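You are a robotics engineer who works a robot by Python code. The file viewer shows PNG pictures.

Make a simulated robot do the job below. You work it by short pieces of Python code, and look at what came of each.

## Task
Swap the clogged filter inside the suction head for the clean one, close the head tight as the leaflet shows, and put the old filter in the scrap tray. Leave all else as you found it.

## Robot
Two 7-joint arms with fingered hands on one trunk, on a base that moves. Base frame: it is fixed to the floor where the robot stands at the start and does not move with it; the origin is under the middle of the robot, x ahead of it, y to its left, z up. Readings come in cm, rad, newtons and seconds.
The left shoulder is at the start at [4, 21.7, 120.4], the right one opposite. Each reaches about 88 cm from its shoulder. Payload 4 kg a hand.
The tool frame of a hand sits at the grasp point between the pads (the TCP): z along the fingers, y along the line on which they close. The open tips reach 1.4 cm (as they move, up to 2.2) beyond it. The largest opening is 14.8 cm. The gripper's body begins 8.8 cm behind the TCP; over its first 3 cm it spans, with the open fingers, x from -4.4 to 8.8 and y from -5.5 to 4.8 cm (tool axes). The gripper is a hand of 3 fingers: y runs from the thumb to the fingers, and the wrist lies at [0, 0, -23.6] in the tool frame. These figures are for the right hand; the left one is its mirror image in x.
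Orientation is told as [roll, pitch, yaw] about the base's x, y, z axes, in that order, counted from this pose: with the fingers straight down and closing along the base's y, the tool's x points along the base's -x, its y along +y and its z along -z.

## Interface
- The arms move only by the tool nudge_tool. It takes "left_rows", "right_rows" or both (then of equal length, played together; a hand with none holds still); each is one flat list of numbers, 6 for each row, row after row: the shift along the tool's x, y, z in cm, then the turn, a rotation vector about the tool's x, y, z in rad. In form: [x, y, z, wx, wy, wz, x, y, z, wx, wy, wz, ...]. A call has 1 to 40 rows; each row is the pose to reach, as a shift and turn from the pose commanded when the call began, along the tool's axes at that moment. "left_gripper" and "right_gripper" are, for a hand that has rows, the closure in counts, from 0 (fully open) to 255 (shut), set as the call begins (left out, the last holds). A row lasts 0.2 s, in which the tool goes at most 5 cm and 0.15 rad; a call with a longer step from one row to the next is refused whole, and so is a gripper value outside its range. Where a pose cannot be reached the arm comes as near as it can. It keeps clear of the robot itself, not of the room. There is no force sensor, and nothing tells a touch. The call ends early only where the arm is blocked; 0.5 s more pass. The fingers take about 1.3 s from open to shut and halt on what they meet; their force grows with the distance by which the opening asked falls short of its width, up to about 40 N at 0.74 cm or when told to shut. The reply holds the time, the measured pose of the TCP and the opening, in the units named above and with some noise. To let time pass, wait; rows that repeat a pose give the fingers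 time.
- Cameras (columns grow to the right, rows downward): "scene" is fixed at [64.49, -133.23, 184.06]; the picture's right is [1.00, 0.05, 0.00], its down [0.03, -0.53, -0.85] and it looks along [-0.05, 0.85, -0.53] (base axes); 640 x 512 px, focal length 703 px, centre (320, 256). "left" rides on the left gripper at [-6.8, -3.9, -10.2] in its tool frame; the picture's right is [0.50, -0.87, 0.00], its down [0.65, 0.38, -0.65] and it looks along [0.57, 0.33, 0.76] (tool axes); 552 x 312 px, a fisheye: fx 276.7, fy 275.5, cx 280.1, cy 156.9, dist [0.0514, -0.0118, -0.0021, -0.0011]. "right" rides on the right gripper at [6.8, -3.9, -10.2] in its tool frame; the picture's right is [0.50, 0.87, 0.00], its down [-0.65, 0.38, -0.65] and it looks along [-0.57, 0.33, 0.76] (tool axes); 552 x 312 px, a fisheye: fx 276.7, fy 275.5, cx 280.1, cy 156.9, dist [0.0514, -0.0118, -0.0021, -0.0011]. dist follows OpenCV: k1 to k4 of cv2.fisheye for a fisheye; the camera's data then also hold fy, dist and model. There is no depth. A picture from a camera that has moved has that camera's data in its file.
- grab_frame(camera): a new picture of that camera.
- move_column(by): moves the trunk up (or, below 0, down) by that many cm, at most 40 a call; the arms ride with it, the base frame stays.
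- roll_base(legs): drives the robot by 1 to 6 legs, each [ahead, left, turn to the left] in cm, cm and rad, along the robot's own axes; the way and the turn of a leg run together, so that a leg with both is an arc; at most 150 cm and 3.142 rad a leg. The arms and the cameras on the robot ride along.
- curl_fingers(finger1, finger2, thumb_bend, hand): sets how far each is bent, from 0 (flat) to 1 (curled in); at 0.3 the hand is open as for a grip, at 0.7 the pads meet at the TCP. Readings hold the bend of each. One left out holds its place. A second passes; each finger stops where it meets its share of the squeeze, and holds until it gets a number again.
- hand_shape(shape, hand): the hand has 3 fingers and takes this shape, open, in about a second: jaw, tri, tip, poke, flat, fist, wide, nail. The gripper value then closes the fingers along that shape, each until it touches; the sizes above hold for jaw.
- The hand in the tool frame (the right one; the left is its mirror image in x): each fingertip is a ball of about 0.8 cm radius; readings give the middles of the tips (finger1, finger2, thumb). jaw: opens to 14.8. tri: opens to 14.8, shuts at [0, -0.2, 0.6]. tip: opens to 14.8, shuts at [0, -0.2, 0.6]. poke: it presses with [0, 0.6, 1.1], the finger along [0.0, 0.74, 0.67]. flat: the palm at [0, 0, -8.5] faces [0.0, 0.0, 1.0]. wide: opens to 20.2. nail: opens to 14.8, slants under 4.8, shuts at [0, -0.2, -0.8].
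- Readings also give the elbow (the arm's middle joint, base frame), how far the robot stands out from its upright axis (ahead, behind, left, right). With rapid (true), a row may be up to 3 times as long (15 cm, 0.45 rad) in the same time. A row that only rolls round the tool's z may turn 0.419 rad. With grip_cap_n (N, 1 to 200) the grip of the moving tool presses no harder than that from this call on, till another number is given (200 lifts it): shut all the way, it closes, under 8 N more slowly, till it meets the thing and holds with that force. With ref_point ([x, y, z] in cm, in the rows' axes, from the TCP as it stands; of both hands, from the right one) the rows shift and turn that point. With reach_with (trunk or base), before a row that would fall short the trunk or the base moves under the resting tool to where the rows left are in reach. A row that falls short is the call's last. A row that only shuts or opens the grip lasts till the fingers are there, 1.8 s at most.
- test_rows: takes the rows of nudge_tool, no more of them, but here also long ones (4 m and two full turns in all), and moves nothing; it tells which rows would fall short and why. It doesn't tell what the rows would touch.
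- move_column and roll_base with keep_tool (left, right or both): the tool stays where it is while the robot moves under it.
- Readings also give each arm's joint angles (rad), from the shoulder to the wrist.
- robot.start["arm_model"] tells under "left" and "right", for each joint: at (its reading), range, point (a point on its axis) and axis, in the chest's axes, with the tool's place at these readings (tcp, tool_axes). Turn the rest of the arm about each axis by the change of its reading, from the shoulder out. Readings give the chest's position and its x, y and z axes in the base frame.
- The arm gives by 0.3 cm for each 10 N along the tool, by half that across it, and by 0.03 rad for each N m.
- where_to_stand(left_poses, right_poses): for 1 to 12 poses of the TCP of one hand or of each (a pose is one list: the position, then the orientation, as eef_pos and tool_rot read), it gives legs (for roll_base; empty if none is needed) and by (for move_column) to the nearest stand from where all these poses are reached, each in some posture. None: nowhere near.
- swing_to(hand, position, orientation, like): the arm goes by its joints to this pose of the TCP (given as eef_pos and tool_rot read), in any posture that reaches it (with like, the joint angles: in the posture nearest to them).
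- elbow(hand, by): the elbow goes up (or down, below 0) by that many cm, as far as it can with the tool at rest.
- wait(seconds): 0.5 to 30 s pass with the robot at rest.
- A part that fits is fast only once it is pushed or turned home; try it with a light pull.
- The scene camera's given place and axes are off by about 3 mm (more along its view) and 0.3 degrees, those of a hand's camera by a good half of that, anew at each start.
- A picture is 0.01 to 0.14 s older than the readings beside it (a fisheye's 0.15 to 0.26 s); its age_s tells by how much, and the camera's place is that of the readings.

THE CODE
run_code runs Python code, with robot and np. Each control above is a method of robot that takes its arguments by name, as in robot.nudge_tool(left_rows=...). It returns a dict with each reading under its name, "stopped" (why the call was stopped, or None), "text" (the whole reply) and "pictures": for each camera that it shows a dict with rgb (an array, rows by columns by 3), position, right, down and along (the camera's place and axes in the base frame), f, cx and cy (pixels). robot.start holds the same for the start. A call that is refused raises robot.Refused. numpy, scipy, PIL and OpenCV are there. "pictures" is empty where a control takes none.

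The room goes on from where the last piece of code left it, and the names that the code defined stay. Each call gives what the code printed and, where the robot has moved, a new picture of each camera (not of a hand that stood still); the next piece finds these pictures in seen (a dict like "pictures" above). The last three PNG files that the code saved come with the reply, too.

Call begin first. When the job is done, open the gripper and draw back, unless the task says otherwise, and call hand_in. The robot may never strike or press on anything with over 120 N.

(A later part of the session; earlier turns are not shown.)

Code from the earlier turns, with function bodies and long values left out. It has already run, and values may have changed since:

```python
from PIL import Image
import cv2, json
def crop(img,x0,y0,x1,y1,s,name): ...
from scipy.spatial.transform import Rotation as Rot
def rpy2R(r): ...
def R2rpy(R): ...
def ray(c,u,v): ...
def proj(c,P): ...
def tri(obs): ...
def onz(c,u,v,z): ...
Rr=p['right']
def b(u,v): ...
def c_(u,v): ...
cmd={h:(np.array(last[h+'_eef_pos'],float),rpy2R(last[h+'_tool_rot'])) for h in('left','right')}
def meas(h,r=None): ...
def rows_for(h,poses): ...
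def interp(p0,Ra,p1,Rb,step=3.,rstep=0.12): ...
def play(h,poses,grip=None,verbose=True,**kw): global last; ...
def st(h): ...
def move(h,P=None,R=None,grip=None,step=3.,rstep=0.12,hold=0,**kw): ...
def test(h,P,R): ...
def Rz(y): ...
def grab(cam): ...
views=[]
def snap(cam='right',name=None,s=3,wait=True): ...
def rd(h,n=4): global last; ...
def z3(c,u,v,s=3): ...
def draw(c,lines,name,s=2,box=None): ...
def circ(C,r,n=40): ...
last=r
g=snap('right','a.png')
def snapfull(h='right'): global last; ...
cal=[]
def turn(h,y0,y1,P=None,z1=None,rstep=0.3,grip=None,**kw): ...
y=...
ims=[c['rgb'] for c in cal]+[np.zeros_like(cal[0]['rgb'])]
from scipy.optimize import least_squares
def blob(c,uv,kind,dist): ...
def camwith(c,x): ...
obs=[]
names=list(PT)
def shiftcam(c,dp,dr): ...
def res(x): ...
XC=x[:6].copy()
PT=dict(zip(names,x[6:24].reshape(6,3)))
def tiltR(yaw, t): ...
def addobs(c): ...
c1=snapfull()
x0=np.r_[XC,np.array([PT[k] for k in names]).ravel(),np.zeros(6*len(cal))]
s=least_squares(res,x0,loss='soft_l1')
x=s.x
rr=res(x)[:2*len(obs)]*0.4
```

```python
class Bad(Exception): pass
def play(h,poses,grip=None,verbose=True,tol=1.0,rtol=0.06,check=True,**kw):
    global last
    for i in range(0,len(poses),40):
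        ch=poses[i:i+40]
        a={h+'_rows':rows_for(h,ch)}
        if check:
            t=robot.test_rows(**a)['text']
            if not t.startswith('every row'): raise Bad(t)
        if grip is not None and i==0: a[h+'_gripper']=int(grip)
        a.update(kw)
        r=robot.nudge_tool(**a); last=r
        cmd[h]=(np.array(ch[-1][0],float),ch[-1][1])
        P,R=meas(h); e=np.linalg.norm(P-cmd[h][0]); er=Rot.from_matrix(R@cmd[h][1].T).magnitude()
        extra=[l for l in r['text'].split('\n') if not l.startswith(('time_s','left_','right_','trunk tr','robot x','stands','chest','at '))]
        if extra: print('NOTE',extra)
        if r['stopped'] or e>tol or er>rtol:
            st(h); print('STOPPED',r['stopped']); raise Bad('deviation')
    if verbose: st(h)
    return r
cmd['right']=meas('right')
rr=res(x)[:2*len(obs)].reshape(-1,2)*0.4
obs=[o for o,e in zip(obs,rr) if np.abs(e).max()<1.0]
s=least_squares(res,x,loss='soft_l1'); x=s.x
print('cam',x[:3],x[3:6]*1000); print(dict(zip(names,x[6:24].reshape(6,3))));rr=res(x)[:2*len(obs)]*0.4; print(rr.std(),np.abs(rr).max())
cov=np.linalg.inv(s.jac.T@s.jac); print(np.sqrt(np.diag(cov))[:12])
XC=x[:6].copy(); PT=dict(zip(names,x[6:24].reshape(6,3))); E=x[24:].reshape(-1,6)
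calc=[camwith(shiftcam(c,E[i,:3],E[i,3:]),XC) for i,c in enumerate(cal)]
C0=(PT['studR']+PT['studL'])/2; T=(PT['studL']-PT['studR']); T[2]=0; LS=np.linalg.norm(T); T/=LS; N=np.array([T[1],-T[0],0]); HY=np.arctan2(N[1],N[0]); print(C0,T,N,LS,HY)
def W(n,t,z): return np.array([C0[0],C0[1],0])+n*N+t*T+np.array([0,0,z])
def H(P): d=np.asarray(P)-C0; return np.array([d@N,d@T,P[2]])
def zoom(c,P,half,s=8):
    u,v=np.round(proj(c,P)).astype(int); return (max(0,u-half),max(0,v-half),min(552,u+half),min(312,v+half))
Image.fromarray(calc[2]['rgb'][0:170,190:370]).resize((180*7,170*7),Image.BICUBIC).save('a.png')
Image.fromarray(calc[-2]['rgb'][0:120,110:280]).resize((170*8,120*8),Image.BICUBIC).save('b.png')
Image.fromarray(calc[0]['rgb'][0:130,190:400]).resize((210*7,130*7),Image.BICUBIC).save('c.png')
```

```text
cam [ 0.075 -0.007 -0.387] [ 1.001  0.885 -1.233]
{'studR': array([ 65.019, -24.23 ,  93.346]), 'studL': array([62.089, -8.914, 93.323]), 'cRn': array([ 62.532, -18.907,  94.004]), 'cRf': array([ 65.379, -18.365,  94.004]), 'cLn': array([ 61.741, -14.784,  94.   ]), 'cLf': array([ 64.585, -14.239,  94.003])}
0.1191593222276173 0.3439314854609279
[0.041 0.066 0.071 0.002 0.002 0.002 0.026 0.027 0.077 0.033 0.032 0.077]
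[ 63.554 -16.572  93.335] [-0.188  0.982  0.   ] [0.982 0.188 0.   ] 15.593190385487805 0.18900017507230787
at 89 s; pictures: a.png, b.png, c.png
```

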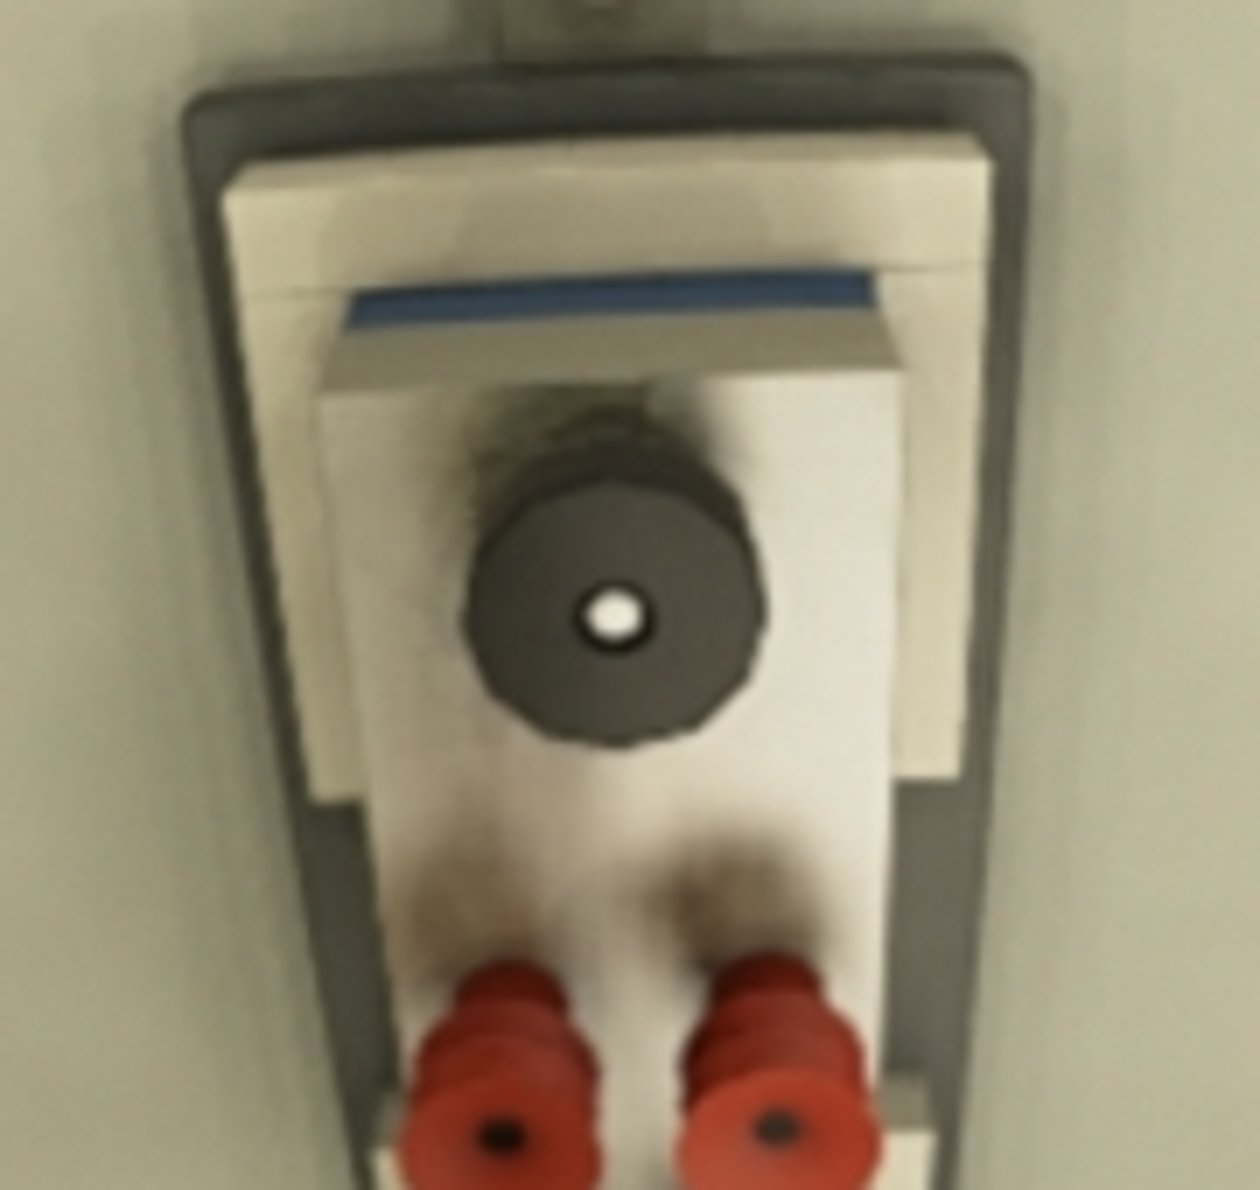

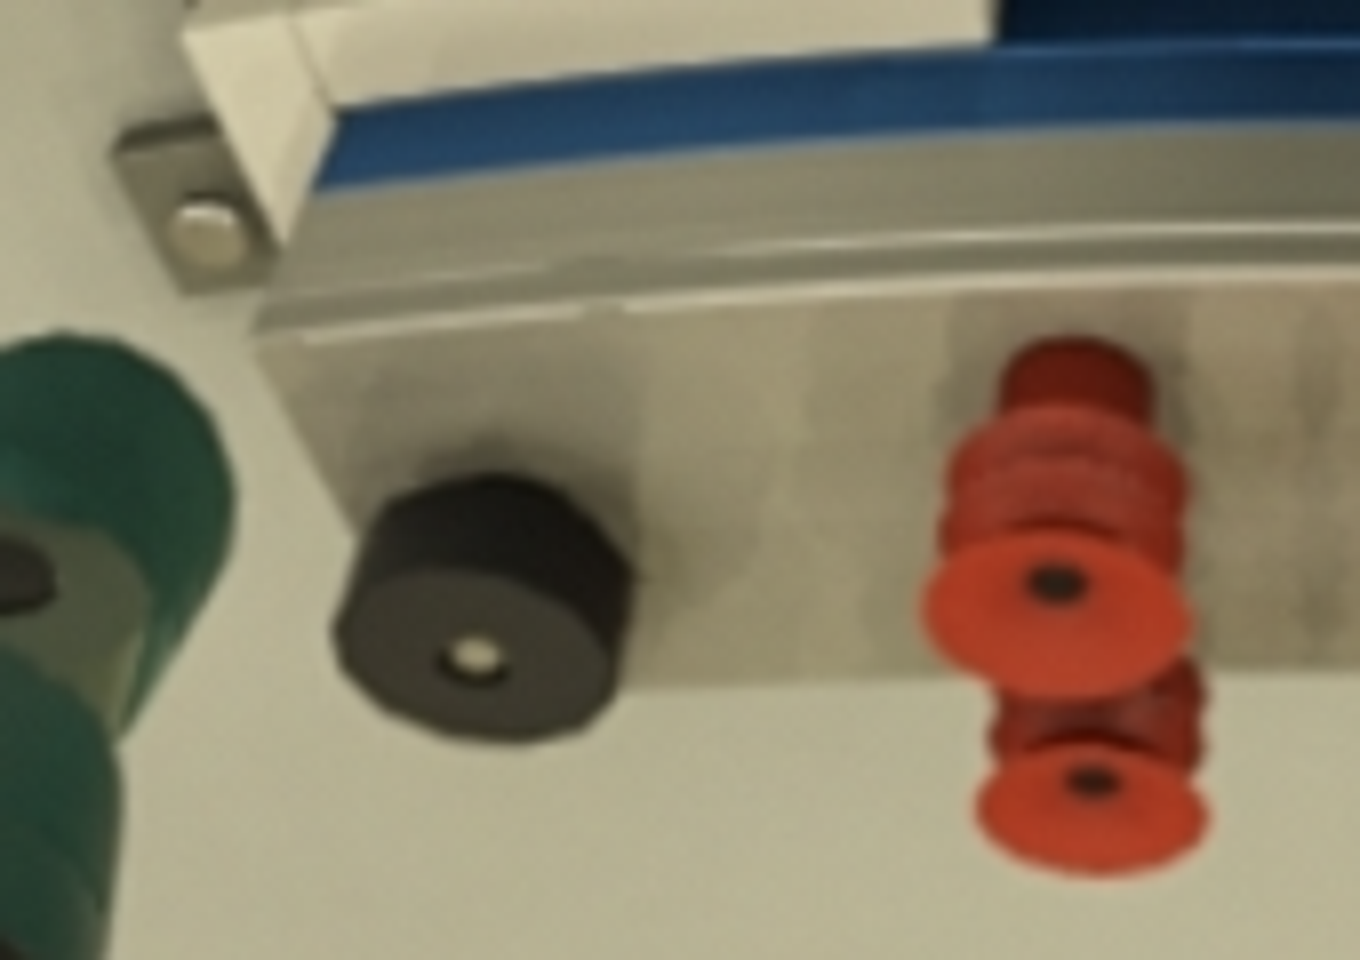

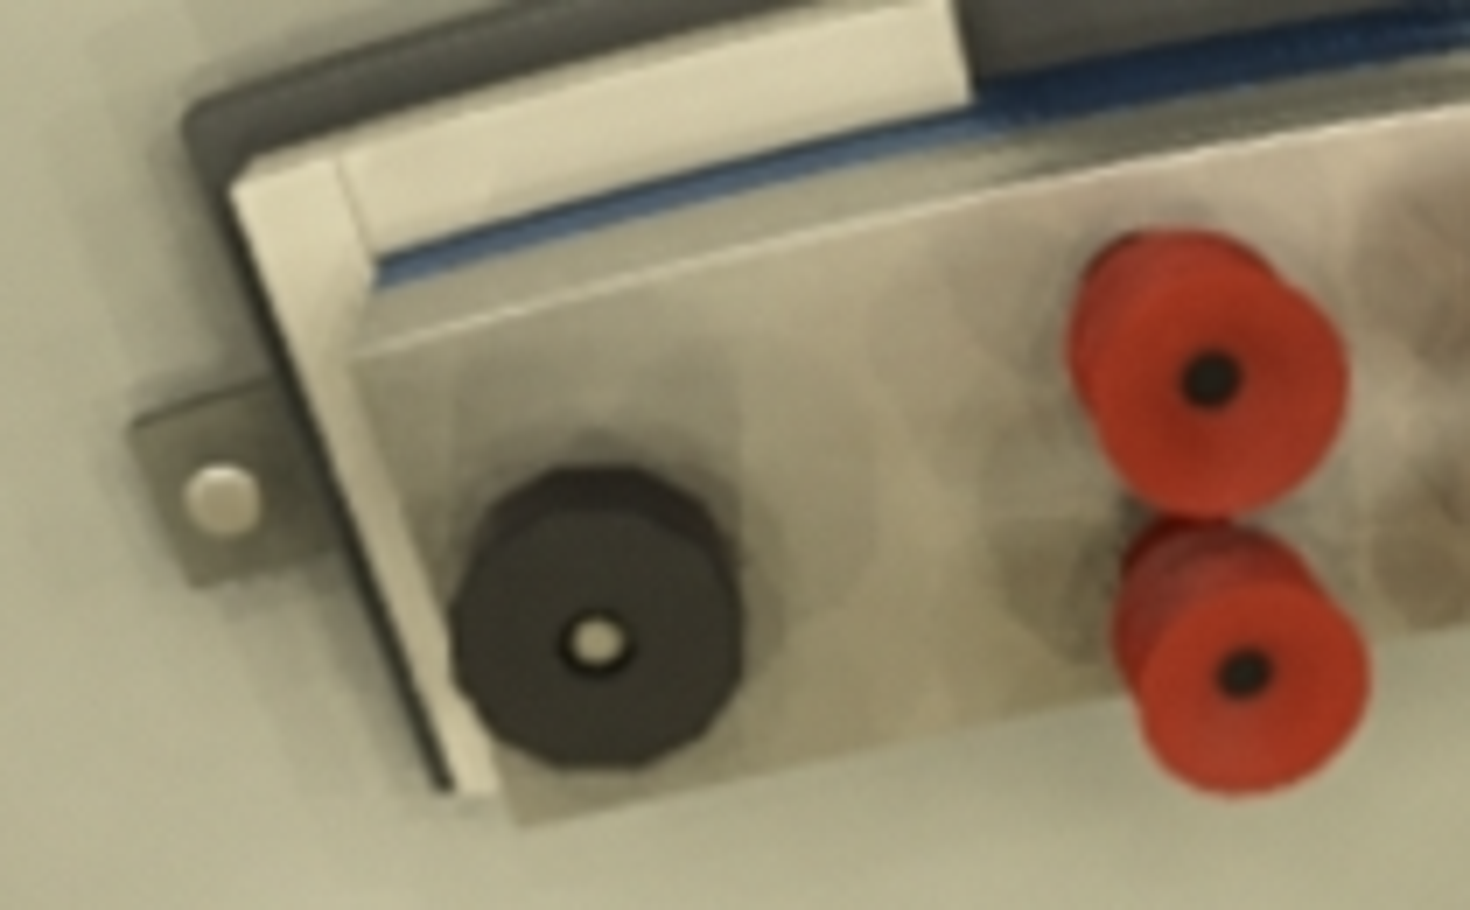

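```python
def zc(c,x0,y0,s): return lambda u,v:(c,x0+(u+.5)/s-.5,y0+(v+.5)/s-.5)
A_=zc(calc[2],190,0,7);B_=zc(calc[-2],110,0,8);C_=zc(calc[0],190,0,7)
for n,o in [('cover top near',[A_(903,371),B_(250,342),C_(348,362)]),('cover top far',[A_(320,394),C_(517,828)]),('cover bottom near',[A_(879,311),B_(314,196),C_(374,293)]),
 ('nest top',[A_(991,160),B_(186,35),C_(233,190)]),('nest inner',[A_(991,262),B_(293,16),C_(338,153)]),('tab',[B_(111,152),C_(129,428)]),('screw',[B_(207,232),C_(223,500)]),('nest end',[A_(958,778),C_(975,101)])]:
    P,e=tri(o); print(n,H(P),e)
for z in (93.2,93.35):
    print(z,[np.round(H(onz(*A_(u,v),z))-[0,-LS/2,0],2) for u,v in [(462,615),(768,610),(615,478),(615,750)]])
print([np.round(H(onz(*B_(u,v),93.3))-[0,-LS/2,0],2) for u,v in [(333,630),(618,680),(480,567),(510,744)]])
for z in (92.0,92.2,92.4): print(z,[np.round(H(onz(*B_(u,v),z))-[0,-LS/2,0],2) for u,v in [(490,472),(560,487),(630,565)]])
print('tab on bench',[H(onz(*B_(118,130),z)) for z in (86.0,86.3,86.6)])
F_=zc(calc[-2],0,0,3)
print('filter',tri([F_(517,458),z3(camwith(views[0],XC),421,521),(camwith(Rr,XC),150+112/4,110+506/4),(calc[5],1088-552,683-624)]))
```

```text
cover top near [-2.73  -9.465 91.723] [0.03, 0.02, 0.04]
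cover top far [ 2.697 -9.481 91.759] [0.02, 0.02]
cover bottom near [-2.743 -9.42  89.736] [0.01, 0.01, 0.0]
nest top [ -4.018 -10.724  88.533] [0.04, 0.03, 0.02]
nest inner [-4.05  -9.554 88.53 ] [0.06, 0.04, 0.03]
tab [ -1.187 -13.601  86.459] [0.02, 0.02]
screw [  0.003 -12.741  86.73 ] [0.03, 0.03]
nest end [-3.505 -3.401 89.737] [0.44, 0.44]
93.2 [array([ 1.38,  0.01, 93.2 ]), array([-1.4 ,  0.08, 93.2 ]), array([-0.08, -1.27, 93.2 ]), array([ 0.06,  1.51, 93.2 ])]
93.35 [array([ 1.36, -0.06, 93.35]), array([-1.39,  0.01, 93.35]), array([-0.08, -1.33, 93.35]), array([ 0.05,  1.43, 93.35])]
[array([-0.47, -1.31, 93.3 ]), array([ 0.55,  1.23, 93.3 ]), array([-1.2 ,  0.44, 93.3 ]), array([ 1.49, -0.19, 93.3 ])]
92.0 [array([-1.04,  0.19, 92.  ]), array([-0.76,  0.8 , 92.  ]), array([ 0.41,  1.16, 92.  ])]
92.2 [array([-1.25,  0.31, 92.2 ]), array([-0.98,  0.91, 92.2 ]), array([ 0.18,  1.26, 92.2 ])]
92.4 [array([-1.46,  0.42, 92.4 ]), array([-1.19,  1.01, 92.4 ]), array([-0.05,  1.36, 92.4 ])]
tab on bench [array([ -1.158, -13.719,  86.   ]), array([ -1.377, -13.505,  86.3  ]), array([ -1.595, -13.29 ,  86.6  ])]
filter (array([ 91.088, -29.019,  88.443]), [0.06, 0.37, 0.4, 0.79])
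at 89 s; pictures: none, as the robot has not moved
```

```python
tc=dict(calc[0]); tc.update(position=np.array([6.8,-3.9,-10.2]),right=np.array([0.5,0.866,0]),down=np.array([-0.655,0.378,-0.655]),along=np.array([-0.567,0.327,0.756]))
# exact nominal mount from the data
Ms=[];Ps=[]
for c in cal:
    Pm,Rm=c['tcp']; Ps.append(Rm.T@(np.array(c['position'])-Pm)); Ms.append(Rm.T@np.array([c['right'],c['down'],c['along']]).T)
print(np.mean(Ps,0),np.std(Ps,0),np.mean(Ms,0).T)
tc['position']=np.mean(Ps,0); tc['right'],tc['down'],tc['along']=np.mean(Ms,0).T
tc=camwith(tc,XC); print(tc['position'])
def onx(u,v,xx):
    o,d=ray(*z3(tc,u,v)); return o+d*(xx-o[0])/d[0]
print('distal joint',onx(605,327,0.85),'mid joint',onx(385,397,0.95))
print('open: distal joint',onx(331,214,0.85),'mid joint',onx(292,392,0.95))
tc['rgb']=g['rgb']
def sph(c,C,r):
    d=np.array(C)-c['position']; d/=np.linalg.norm(d); a=np.cross(d,[0.3,0.2,1]); a/=np.linalg.norm(a); b=np.cross(d,a)
    return [np.array(C)+r*(a*np.cos(t)+b*np.sin(t)) for t in np.linspace(0,6.283,30)]
draw(tc,[(sph(tc,[2.97*np.cos(a),2.97*np.sin(a),0.6],0.8),(255,0,0)) for a in (0.5236,2.618,-1.571)],'a.png',6,(150,50,410,240))
```

```text
[  6.741  -3.904 -10.218] [0.085 0.069 0.072] [[ 0.5    0.866  0.001]
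 [-0.655  0.379 -0.653]
 [-0.566  0.326  0.757]]
[  7.002  -3.968 -10.506]
distal joint [ 0.85  -3.932 -1.438] mid joint [ 0.95  -5.73  -4.309]
open: distal joint [ 0.85  -7.819 -1.593] mid joint [ 0.95  -6.56  -4.763]
at 89 s; pictures: a.png
```

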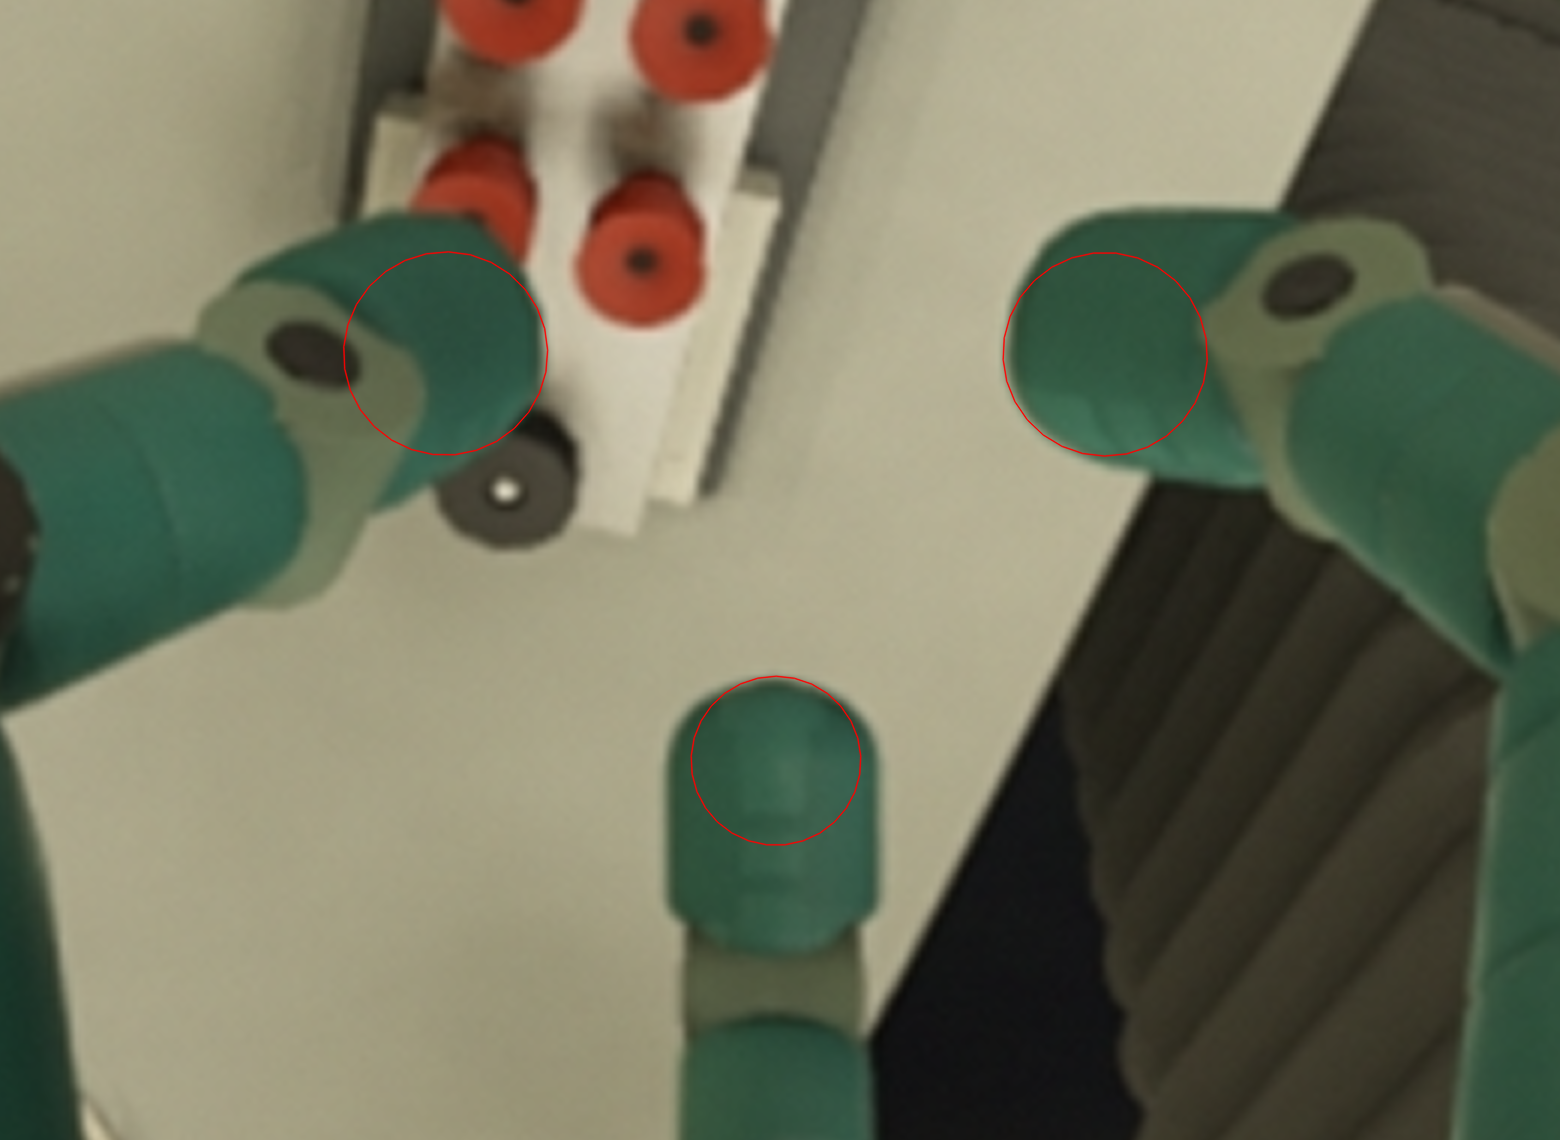

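```python
def est(c):
    # TCP from both the reading and the camera's given place
    Pm,Rm=c['tcp']; P2=np.array(c['position'])-Rm@np.array([6.8,-3.9,-10.2]); return Pm,P2
def locate(c,keys=None,show=True):
    cc=camwith(c,XC); ob=[]
    for k in (keys or PT):
        P=PT[k]; b_=blob(c,proj(cc,P),k[0],np.linalg.norm(np.array(P)-c['position']))
        if b_: ob.append((k,b_))
    def f(e):
        d=camwith(shiftcam(c,e[:3],e[3:]),XC)
        return np.r_[np.concatenate([(proj(d,PT[k])-uv)/0.2 for k,uv in ob]) if ob else [],e[:3]/0.08,e[3:]/0.0015]
    e=least_squares(f,np.zeros(6),loss='soft_l1').x
    d=shiftcam(c,e[:3],e[3:]); M=np.array([d['right'],d['down'],d['along']]).T; U,_,Vt=np.linalg.svd(M@MN.T); Rt=U@Vt
    Pt=d['position']-Rt@PN
    if show: print('vis',[k for k,_ in ob],'TCP',Pt,'read',c['tcp'][0],'cmd',c['cmd'][0],'rpy',R2rpy(Rt),'res',np.abs(f(e)[:-6]).max()*0.2 if ob else None)
    return Pt,Rt,camwith(d,XC)
MN=np.mean(Ms,0); PN=np.array([6.8,-3.9,-10.2])
print(np.array(Ps))
move('right',[65.02,-24.23,100],Rz(-0.5))
move('right',[65.02,-24.23,96],grip=184,hold=2)
c=snapfull(); Pt,Rt,cc=locate(c)
```

```text
[[  6.597  -3.882 -10.11 ]
 [  6.706  -4.072 -10.33 ]
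 [  6.743  -3.828 -10.182]
 [  6.793  -3.949 -10.103]
 [  6.752  -3.916 -10.188]
 [  6.694  -3.941 -10.183]
 [  6.663  -3.859 -10.296]
 [  6.972  -3.932 -10.26 ]
 [  6.814  -3.923 -10.257]
 [  6.697  -4.004 -10.267]
 [  6.668  -3.864 -10.289]
 [  6.821  -3.84  -10.088]
 [  6.7    -3.895 -10.259]
 [  6.779  -3.845 -10.212]
 [  6.71   -3.803 -10.246]]
NOTE ["right joints allow a turn about the tool's z of: [0.873, -5.585]"]
right t 91.1 pos [ 64.91 -24.41  99.75] rpy [-0.003, 0.001, -0.497] err [-0.11 -0.18 -0.25] [-0.002  0.002  0.003] gap 14.75 q [1.487, 1.0, -1.349, 1.937, -2.307, 2.147, 2.44]
NOTE ["right joints allow a turn about the tool's z of: [0.873, -5.76]"]
right t 93.2 pos [ 64.98 -24.34  95.92] rpy [-0.004, -0.001, -0.499] err [-0.04 -0.11 -0.08] [-0.004  0.001  0.001] gap 4.08 q [1.391, 1.0, -1.347, 1.937, -2.335, 2.063, 2.477]
vis ['studR', 'studL', 'cRn', 'cLn', 'cLf'] TCP [ 65.099 -24.346  95.97 ] read [ 64.98 -24.33  95.92] cmd [ 65.02 -24.23  96.  ] rpy [-0.002  0.001 -0.499] res 0.2834780467022142
at 94 s; pictures: scene, right
```

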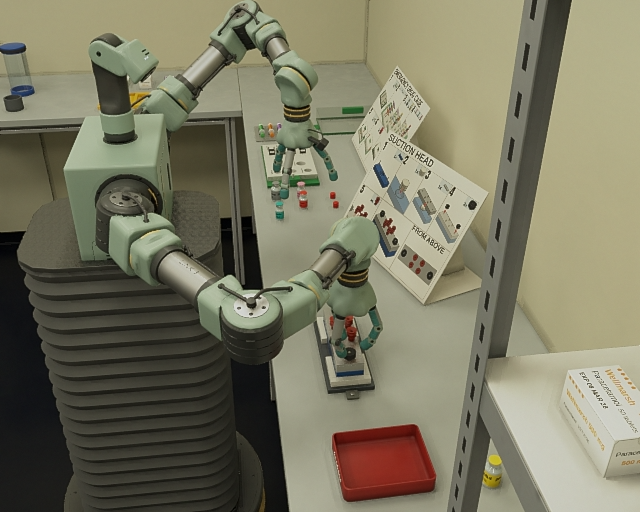

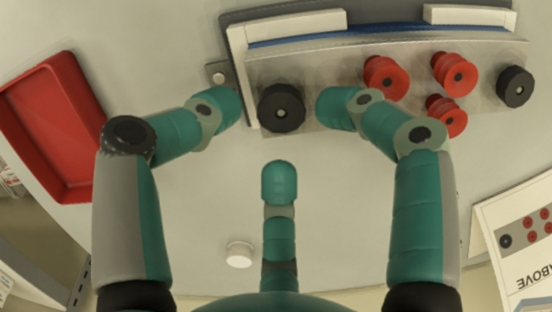

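```python
def rebias(h,P,R=None): cmd[h]=(np.array(P,float),cmd[h][1] if R is None else R)
_play=play
def extra_filter(): pass
rebias('right',(Pt+c['tcp'][0])/2)
SR=PT['studR'][:2].copy(); SL=PT['studL'][:2].copy()
move('right',[*SR,93.55],step=0.7,hold=1)
c=snapfull(); Pt,Rt,cc=locate(c); c_a=c
move('right',grip=255,hold=3,grip_cap_n=25)
c=snapfull(); Pt,Rt,cc=locate(c); print(c['F'],np.hypot(c['F'][:,0],c['F'][:,1]))
def z_(c,box=(200,80,360,220),s=5): return cv2.resize(c['rgb'][box[1]:box[3],box[0]:box[2]],None,fx=s,fy=s,interpolation=cv2.INTER_CUBIC)
def sheet(cs,name,ncol=2,**kw):
    ims=[z_(c,**kw) for c in cs]
    while len(ims)%ncol: ims.append(np.zeros_like(ims[0]))
    im=np.vstack([np.hstack(ims[i:i+ncol]) for i in range(0,len(ims),ncol)])
    Image.fromarray((255*(im/255.)**0.7).astype(np.uint8)).save(name)
sheet([c_a,c],'a.png')
```

```text
NOTE ["right joints allow a turn about the tool's z of: [0.873, -5.76]"]
right t 95.3 pos [ 65.1  -24.33  93.62] rpy [-0.002, 0.005, -0.496] err [ 0.081 -0.1    0.07 ] [0.001 0.005 0.004] gap 4.14 q [1.333, 0.998, -1.344, 1.93, -2.349, 2.009, 2.496]
vis ['studR', 'studL', 'cLn', 'cLf'] TCP [ 65.092 -24.426  93.656] read [ 65.09 -24.37  93.62] cmd [ 65.019 -24.23   93.55 ] rpy [-0.001  0.003 -0.497] res 0.20271006226960253
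NOTE ["right joints allow a turn about the tool's z of: [0.873, -5.76]"]
right t 97.5 pos [ 65.08 -24.22  93.53] rpy [-0.003, 0.003, -0.496] err [ 0.061  0.01  -0.02 ] [-0.001  0.004  0.004] gap 2.23 q [1.332, 0.997, -1.347, 1.93, -2.353, 2.009, 2.499]
vis ['studR', 'studL', 'cRn', 'cLn', 'cLf'] TCP [ 65.138 -24.318  93.526] read [ 65.08 -24.22  93.53] cmd [ 65.019 -24.23   93.55 ] rpy [-0.004  0.002 -0.498] res 0.4471254000346079
[[ 1.61  0.84  0.62]
 [-1.48  0.94  0.61]
 [ 0.   -1.85  0.43]] [1.816 1.753 1.85 ]
at 98 s; pictures: scene, right, a.png
```

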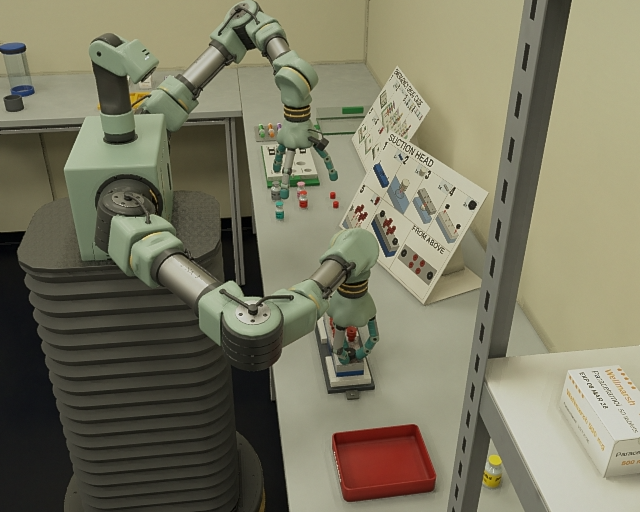

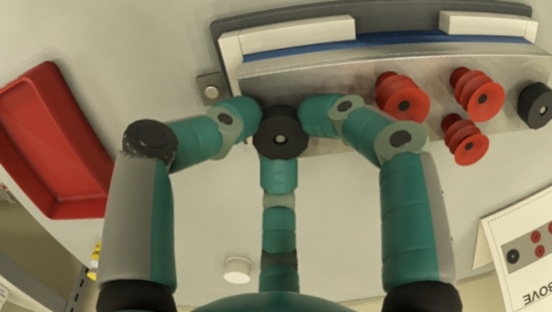

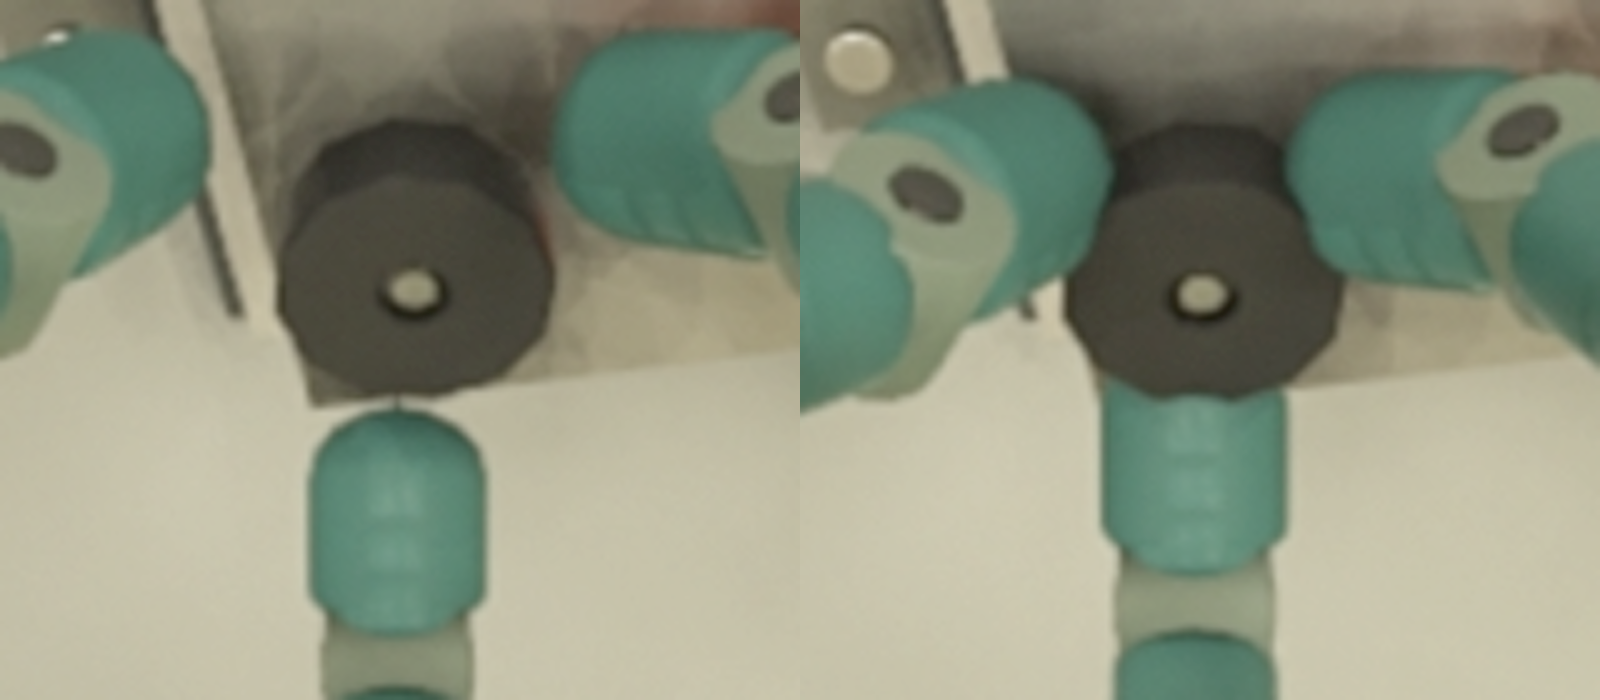

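```python
def play(h,poses,grip=None,verbose=True,tol=1.0,rtol=0.06,check=True,**kw):
    global last
    for i in range(0,len(poses),40):
        ch=poses[i:i+40]
        a={h+'_rows':rows_for(h,ch)}
        if check:
            t=robot.test_rows(**a)['text']
            if not t.startswith('every row'): raise Bad(t)
        if grip is not None and i==0: a[h+'_gripper']=int(grip)
        a.update(kw)
        r=robot.nudge_tool(**a); last=r
        cmd[h]=(np.array(ch[-1][0],float),ch[-1][1])
        P,R=meas(h); e=np.linalg.norm(P-cmd[h][0]); er=Rot.from_matrix(R@cmd[h][1].T).magnitude()
        extra=[l for l in r['text'].split('\n') if not l.startswith(('time_s','left_','right_','trunk tr','robot x','stands','chest','at ','right joints allow','left joints allow'))]
        if extra: print('NOTE',extra)
        if r['stopped'] or e>tol or er>rtol:
            st(h); print('STOPPED',r['stopped']); raise Bad('deviation')
    if verbose: st(h)
    return r
cs=[c]; y=-0.5
for y1 in [-0.37,-0.24,0.0,0.3,0.8]:
    turn('right',y,y1,rstep=0.07); y=y1
    c=snapfull(); locate(c); cs.append(c)
sheet(cs,'a.png',3,box=(225,90,335,200),s=5)
```

```text
right t 99.0 pos [ 65.09 -24.19  93.52] rpy [0.0, 0.002, -0.374] err [ 0.071  0.04  -0.03 ] [ 0.001  0.002 -0.004] gap 2.25 q [1.346, 0.998, -1.365, 1.93, -2.34, 1.993, 2.386]
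vis ['studR', 'studL', 'cLn', 'cLf'] TCP [ 65.14  -24.311  93.491] read [ 65.09 -24.21  93.51] cmd [ 65.019 -24.23   93.55 ] rpy [ 0.     0.001 -0.374] res 0.11064537919406803
right t 100.5 pos [ 65.12 -24.21  93.52] rpy [-0.001, 0.001, -0.24] err [ 0.101  0.02  -0.03 ] [-0.001  0.001  0.   ] gap 2.23 q [1.358, 1.0, -1.384, 1.929, -2.325, 1.976, 2.26]
vis ['studR', 'studL', 'cLn', 'cLf'] TCP [ 65.171 -24.303  93.512] read [ 65.1  -24.21  93.52] cmd [ 65.019 -24.23   93.55 ] rpy [ 0.002  0.001 -0.243] res 0.14953715912560028
right t 102.3 pos [ 65.07 -24.19  93.52] rpy [-0.001, 0.0, -0.002] err [ 0.051  0.04  -0.03 ] [-0.001  0.    -0.002] gap 2.24 q [1.386, 1.005, -1.421, 1.937, -2.307, 1.951, 2.042]
vis ['studR', 'studL', 'cRf', 'cLn'] TCP [ 65.171 -24.287  93.521] read [ 65.07 -24.19  93.52] cmd [ 65.019 -24.23   93.55 ] rpy [-0.    -0.001  0.   ] res 0.26889106238655813
right t 104.1 pos [ 65.08 -24.2   93.47] rpy [0.002, 0.003, 0.29] err [ 0.061  0.03  -0.08 ] [ 0.001  0.003 -0.01 ] gap 2.24 q [1.417, 1.005, -1.464, 1.93, -2.276, 1.922, 1.761]
vis ['studR', 'cRf'] TCP [ 65.197 -24.231  93.501] read [ 65.08 -24.2   93.47] cmd [ 65.019 -24.23   93.55 ] rpy [0.002 0.005 0.294] res 0.11198251493877365
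right t 106.8 pos [ 65.07 -24.09  93.41] rpy [0.001, 0.001, 0.794] err [ 0.051  0.14  -0.14 ] [-0.     0.001 -0.006] gap 2.24 q [1.47, 1.007, -1.536, 1.936, -2.239, 1.871, 1.292]
vis ['studR', 'studL', 'cRn', 'cLn', 'cLf'] TCP [ 65.167 -24.139  93.514] read [ 65.07 -24.09  93.41] cmd [ 65.019 -24.23   93.55 ] rpy [-0.    -0.002  0.798] res 0.3917857439012664
at 107 s; pictures: scene, right, a.png
```

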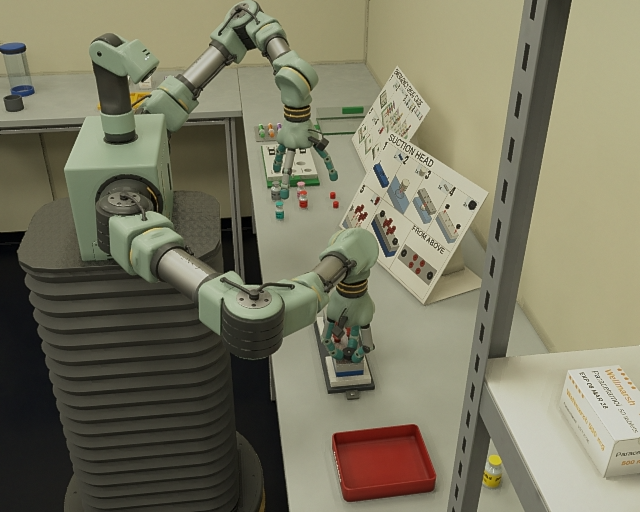

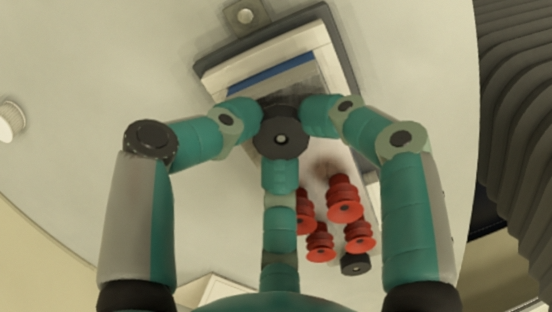

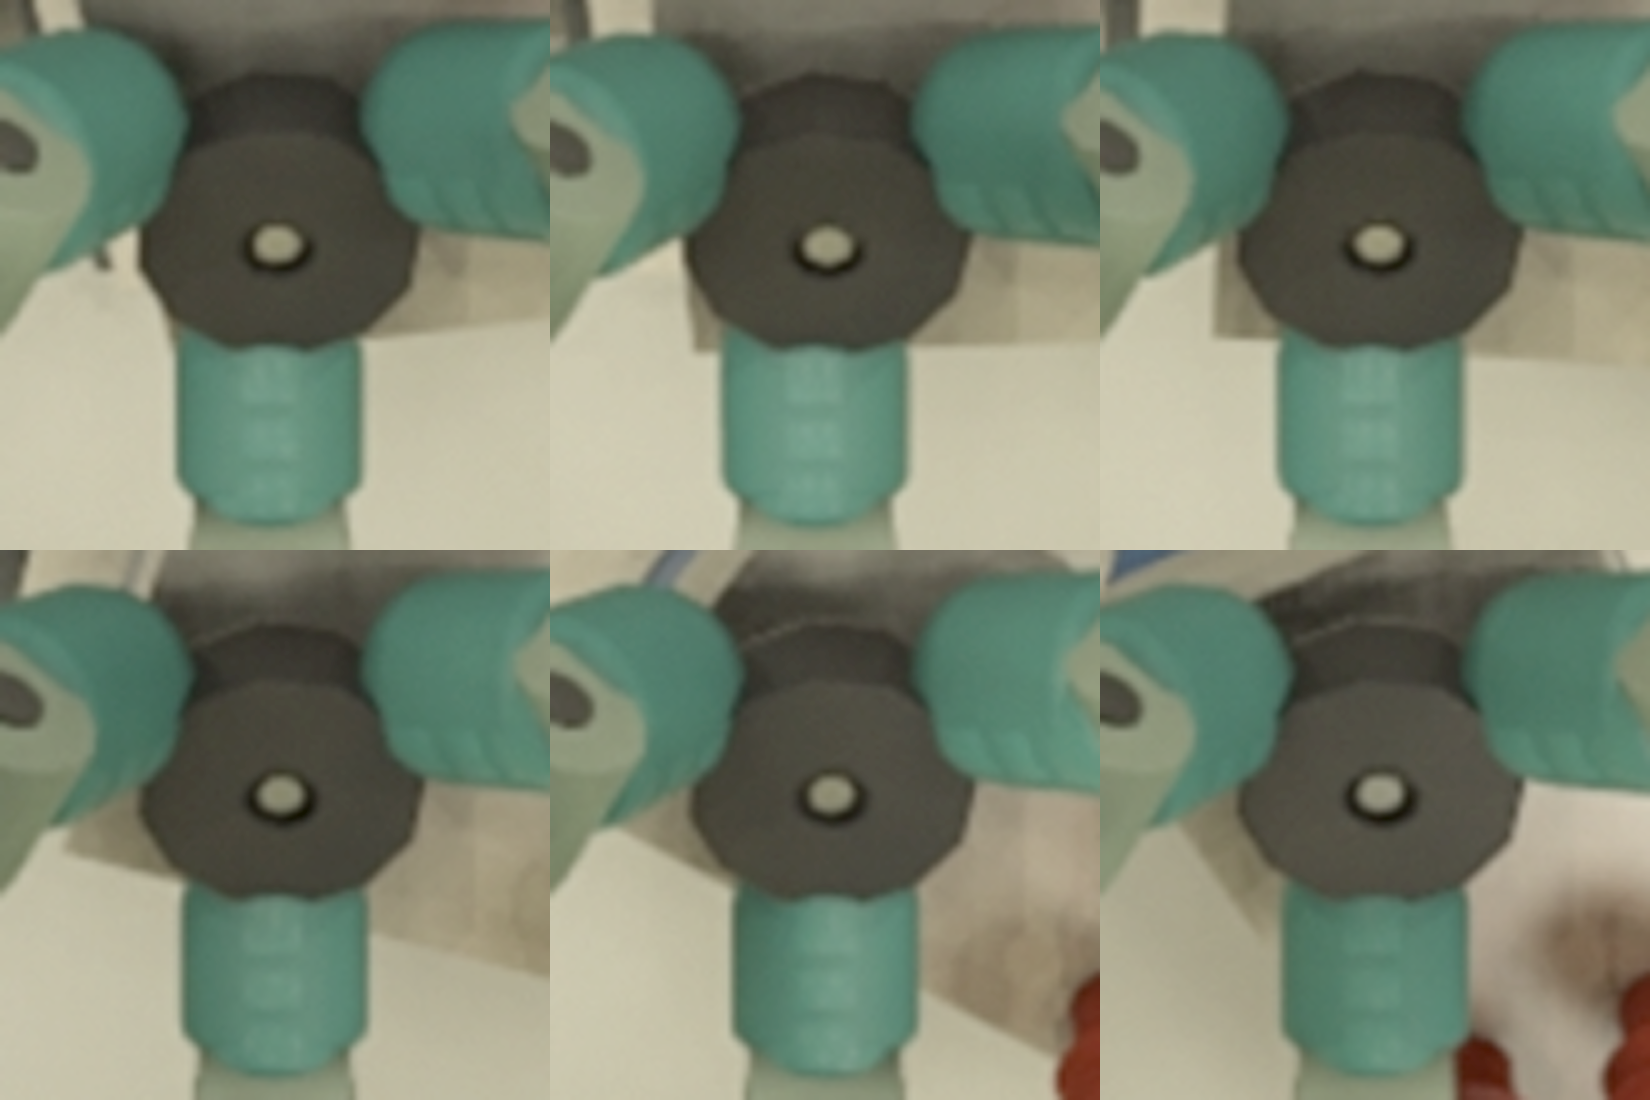

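```python
cs=[c]
for y1 in [2.1,3.5,4.9]:
    turn('right',y,y1,rstep=0.2,z1=cmd['right'][0][2]+0.03); y=y1
    c=snapfull(); locate(c); cs.append(c)
move('right',grip=186,hold=2)
c=snapfull(); locate(c); cs.append(c)
turn('right',4.9,-0.5,rstep=0.35); y=-0.5
c=snapfull(); Pt,Rt,cc=locate(c,['cRn','cRf','cLn','cLf','studL']); cs.append(c)
sheet(cs,'a.png',3,box=(225,90,335,200),s=5)
```

```text
right t 109.2 pos [ 64.9  -24.12  93.55] rpy [0.002, -0.003, 2.097] err [-0.119  0.11  -0.03 ] [ 0.002  0.003 -0.003] gap 2.23 q [1.592, 1.007, -1.703, 1.936, -2.142, 1.754, 0.044]
vis ['studR', 'cRn', 'cRf', 'cLn'] TCP [ 64.939 -24.054  93.508] read [ 64.9  -24.12  93.55] cmd [ 65.019 -24.23   93.58 ] rpy [ 0.003 -0.003  2.095] res 0.2019198695034845
right t 111.7 pos [ 64.94 -24.37  93.58] rpy [0.001, -0.004, -2.783] err [-0.079 -0.14  -0.03 ] [-0.002  0.003  0.   ] gap 2.22 q [1.758, 0.981, -1.929, 1.936, -2.028, 1.611, -1.293]
vis ['studR', 'cRn', 'cRf', 'cLn'] TCP [ 64.87  -24.224  93.614] read [ 64.94 -24.36  93.58] cmd [ 65.019 -24.23   93.61 ] rpy [ 0.004 -0.003 -2.788] res 0.21573197109604791
right t 114.4 pos [ 64.88 -24.34  93.57] rpy [-0.004, -0.005, -1.385] err [-0.139 -0.11  -0.07 ] [-0.006  0.003 -0.002] gap 2.21 q [1.85, 0.956, -2.063, 1.929, -1.951, 1.518, -2.665]
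vis ['studR', 'cRn', 'cRf'] TCP [ 65.01  -24.382  93.624] read [ 64.88 -24.34  93.57] cmd [ 65.019 -24.23   93.64 ] rpy [-0.006 -0.002 -1.384] res 0.2489795020465202
right t 116.4 pos [ 64.98 -24.26  93.65] rpy [-0.004, 0.001, -1.388] err [-0.039 -0.03   0.01 ] [ 0.     0.004 -0.005] gap 4.04 q [1.852, 0.958, -2.059, 1.932, -1.951, 1.517, -2.66]
vis ['studR', 'cRn', 'cRf'] TCP [ 64.928 -24.235  93.718] read [ 64.98 -24.27  93.65] cmd [ 65.019 -24.23   93.64 ] rpy [-0.004 -0.    -1.39 ] res 0.3063354743250102
Traceback (most recent call last):
  File "code21", line 8, in <module>
    turn('right',4.9,-0.5,rstep=0.35); y=-0.5
    ~~~~^^^^^^^^^^^^^^^^^^^^^^^^^^^^^
  File "code12", line 14, in turn
    return play(h,ps,grip,**kw)
  File "code20", line 9, in play
    if not t.startswith('every row'): raise Bad(t)
                                      ^^^^^^^^^^^^
Bad: right hand would fall short: row 10, 11, 12, 13, 14, 15, 16 (row 10: joint 3, 7 at its end (1 is at the shoulder); short by 0.0 cm and 2.478 rad; another posture of the arm reaches the last pose; with reach_with the robot looks for a place from which the rows are in reach)
right fingertips at the last pose, as now bent (base frame): [[63.5, -21.8, 93.2], [67.8, -24.2, 93.1], [63.6, -26.7, 93.1]]
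at 117 s; pictures: scene, right
```

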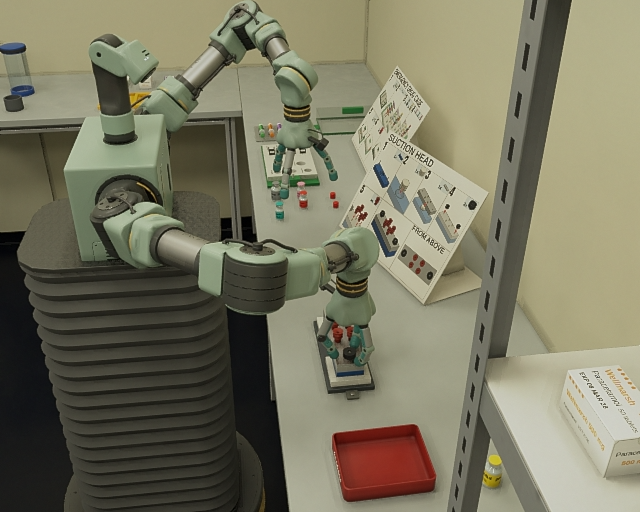

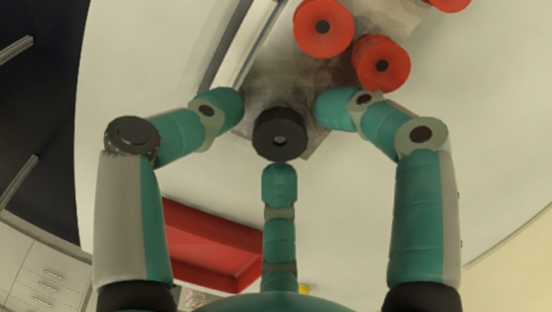

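```python
_turn=turn
def turn(h,y0,y1,z1=None,rstep=0.3,verbose=True,**kw):
    n=int(np.ceil(abs(y1-y0)/2.9)) or 1; z0=cmd[h][0][2]; z1=z0 if z1 is None else z1
    for i in range(n):
        r=_turn(h,y0+(y1-y0)*i/n,y0+(y1-y0)*(i+1)/n,z1=z0+(z1-z0)*(i+1)/n,rstep=rstep,verbose=verbose and i==n-1,**kw)
    return r
turn('right',4.9,-0.5,rstep=0.35); y=-0.5
c=snapfull(); Pt,Rt,cc=locate(c,['cRn','cRf','cLn','cLf','studL']); cs.append(c)
sheet(cs,'a.png',3,box=(225,90,335,200),s=5)
draw(cc,[(circ([*SR,z],1.39),col) for z,col in [(93.35,(255,0,0)),(93.55,(0,255,0))]],'b.png',10,(235,90,325,180))
```

```text
right t 121.2 pos [ 64.78 -24.34  93.67] rpy [0.001, 0.007, -0.505] err [-0.239 -0.11   0.03 ] [ 0.004  0.006 -0.005] gap 3.93 q [1.349, 1.0, -1.351, 1.932, -2.335, 2.012, 2.503]
vis ['cLn', 'cLf', 'studL'] TCP [ 64.935 -24.375  93.757] read [ 64.76 -24.35  93.67] cmd [ 65.019 -24.23   93.64 ] rpy [ 0.002  0.007 -0.504] res 0.2923030624790499
at 122 s; pictures: scene, right, a.png, b.png
```

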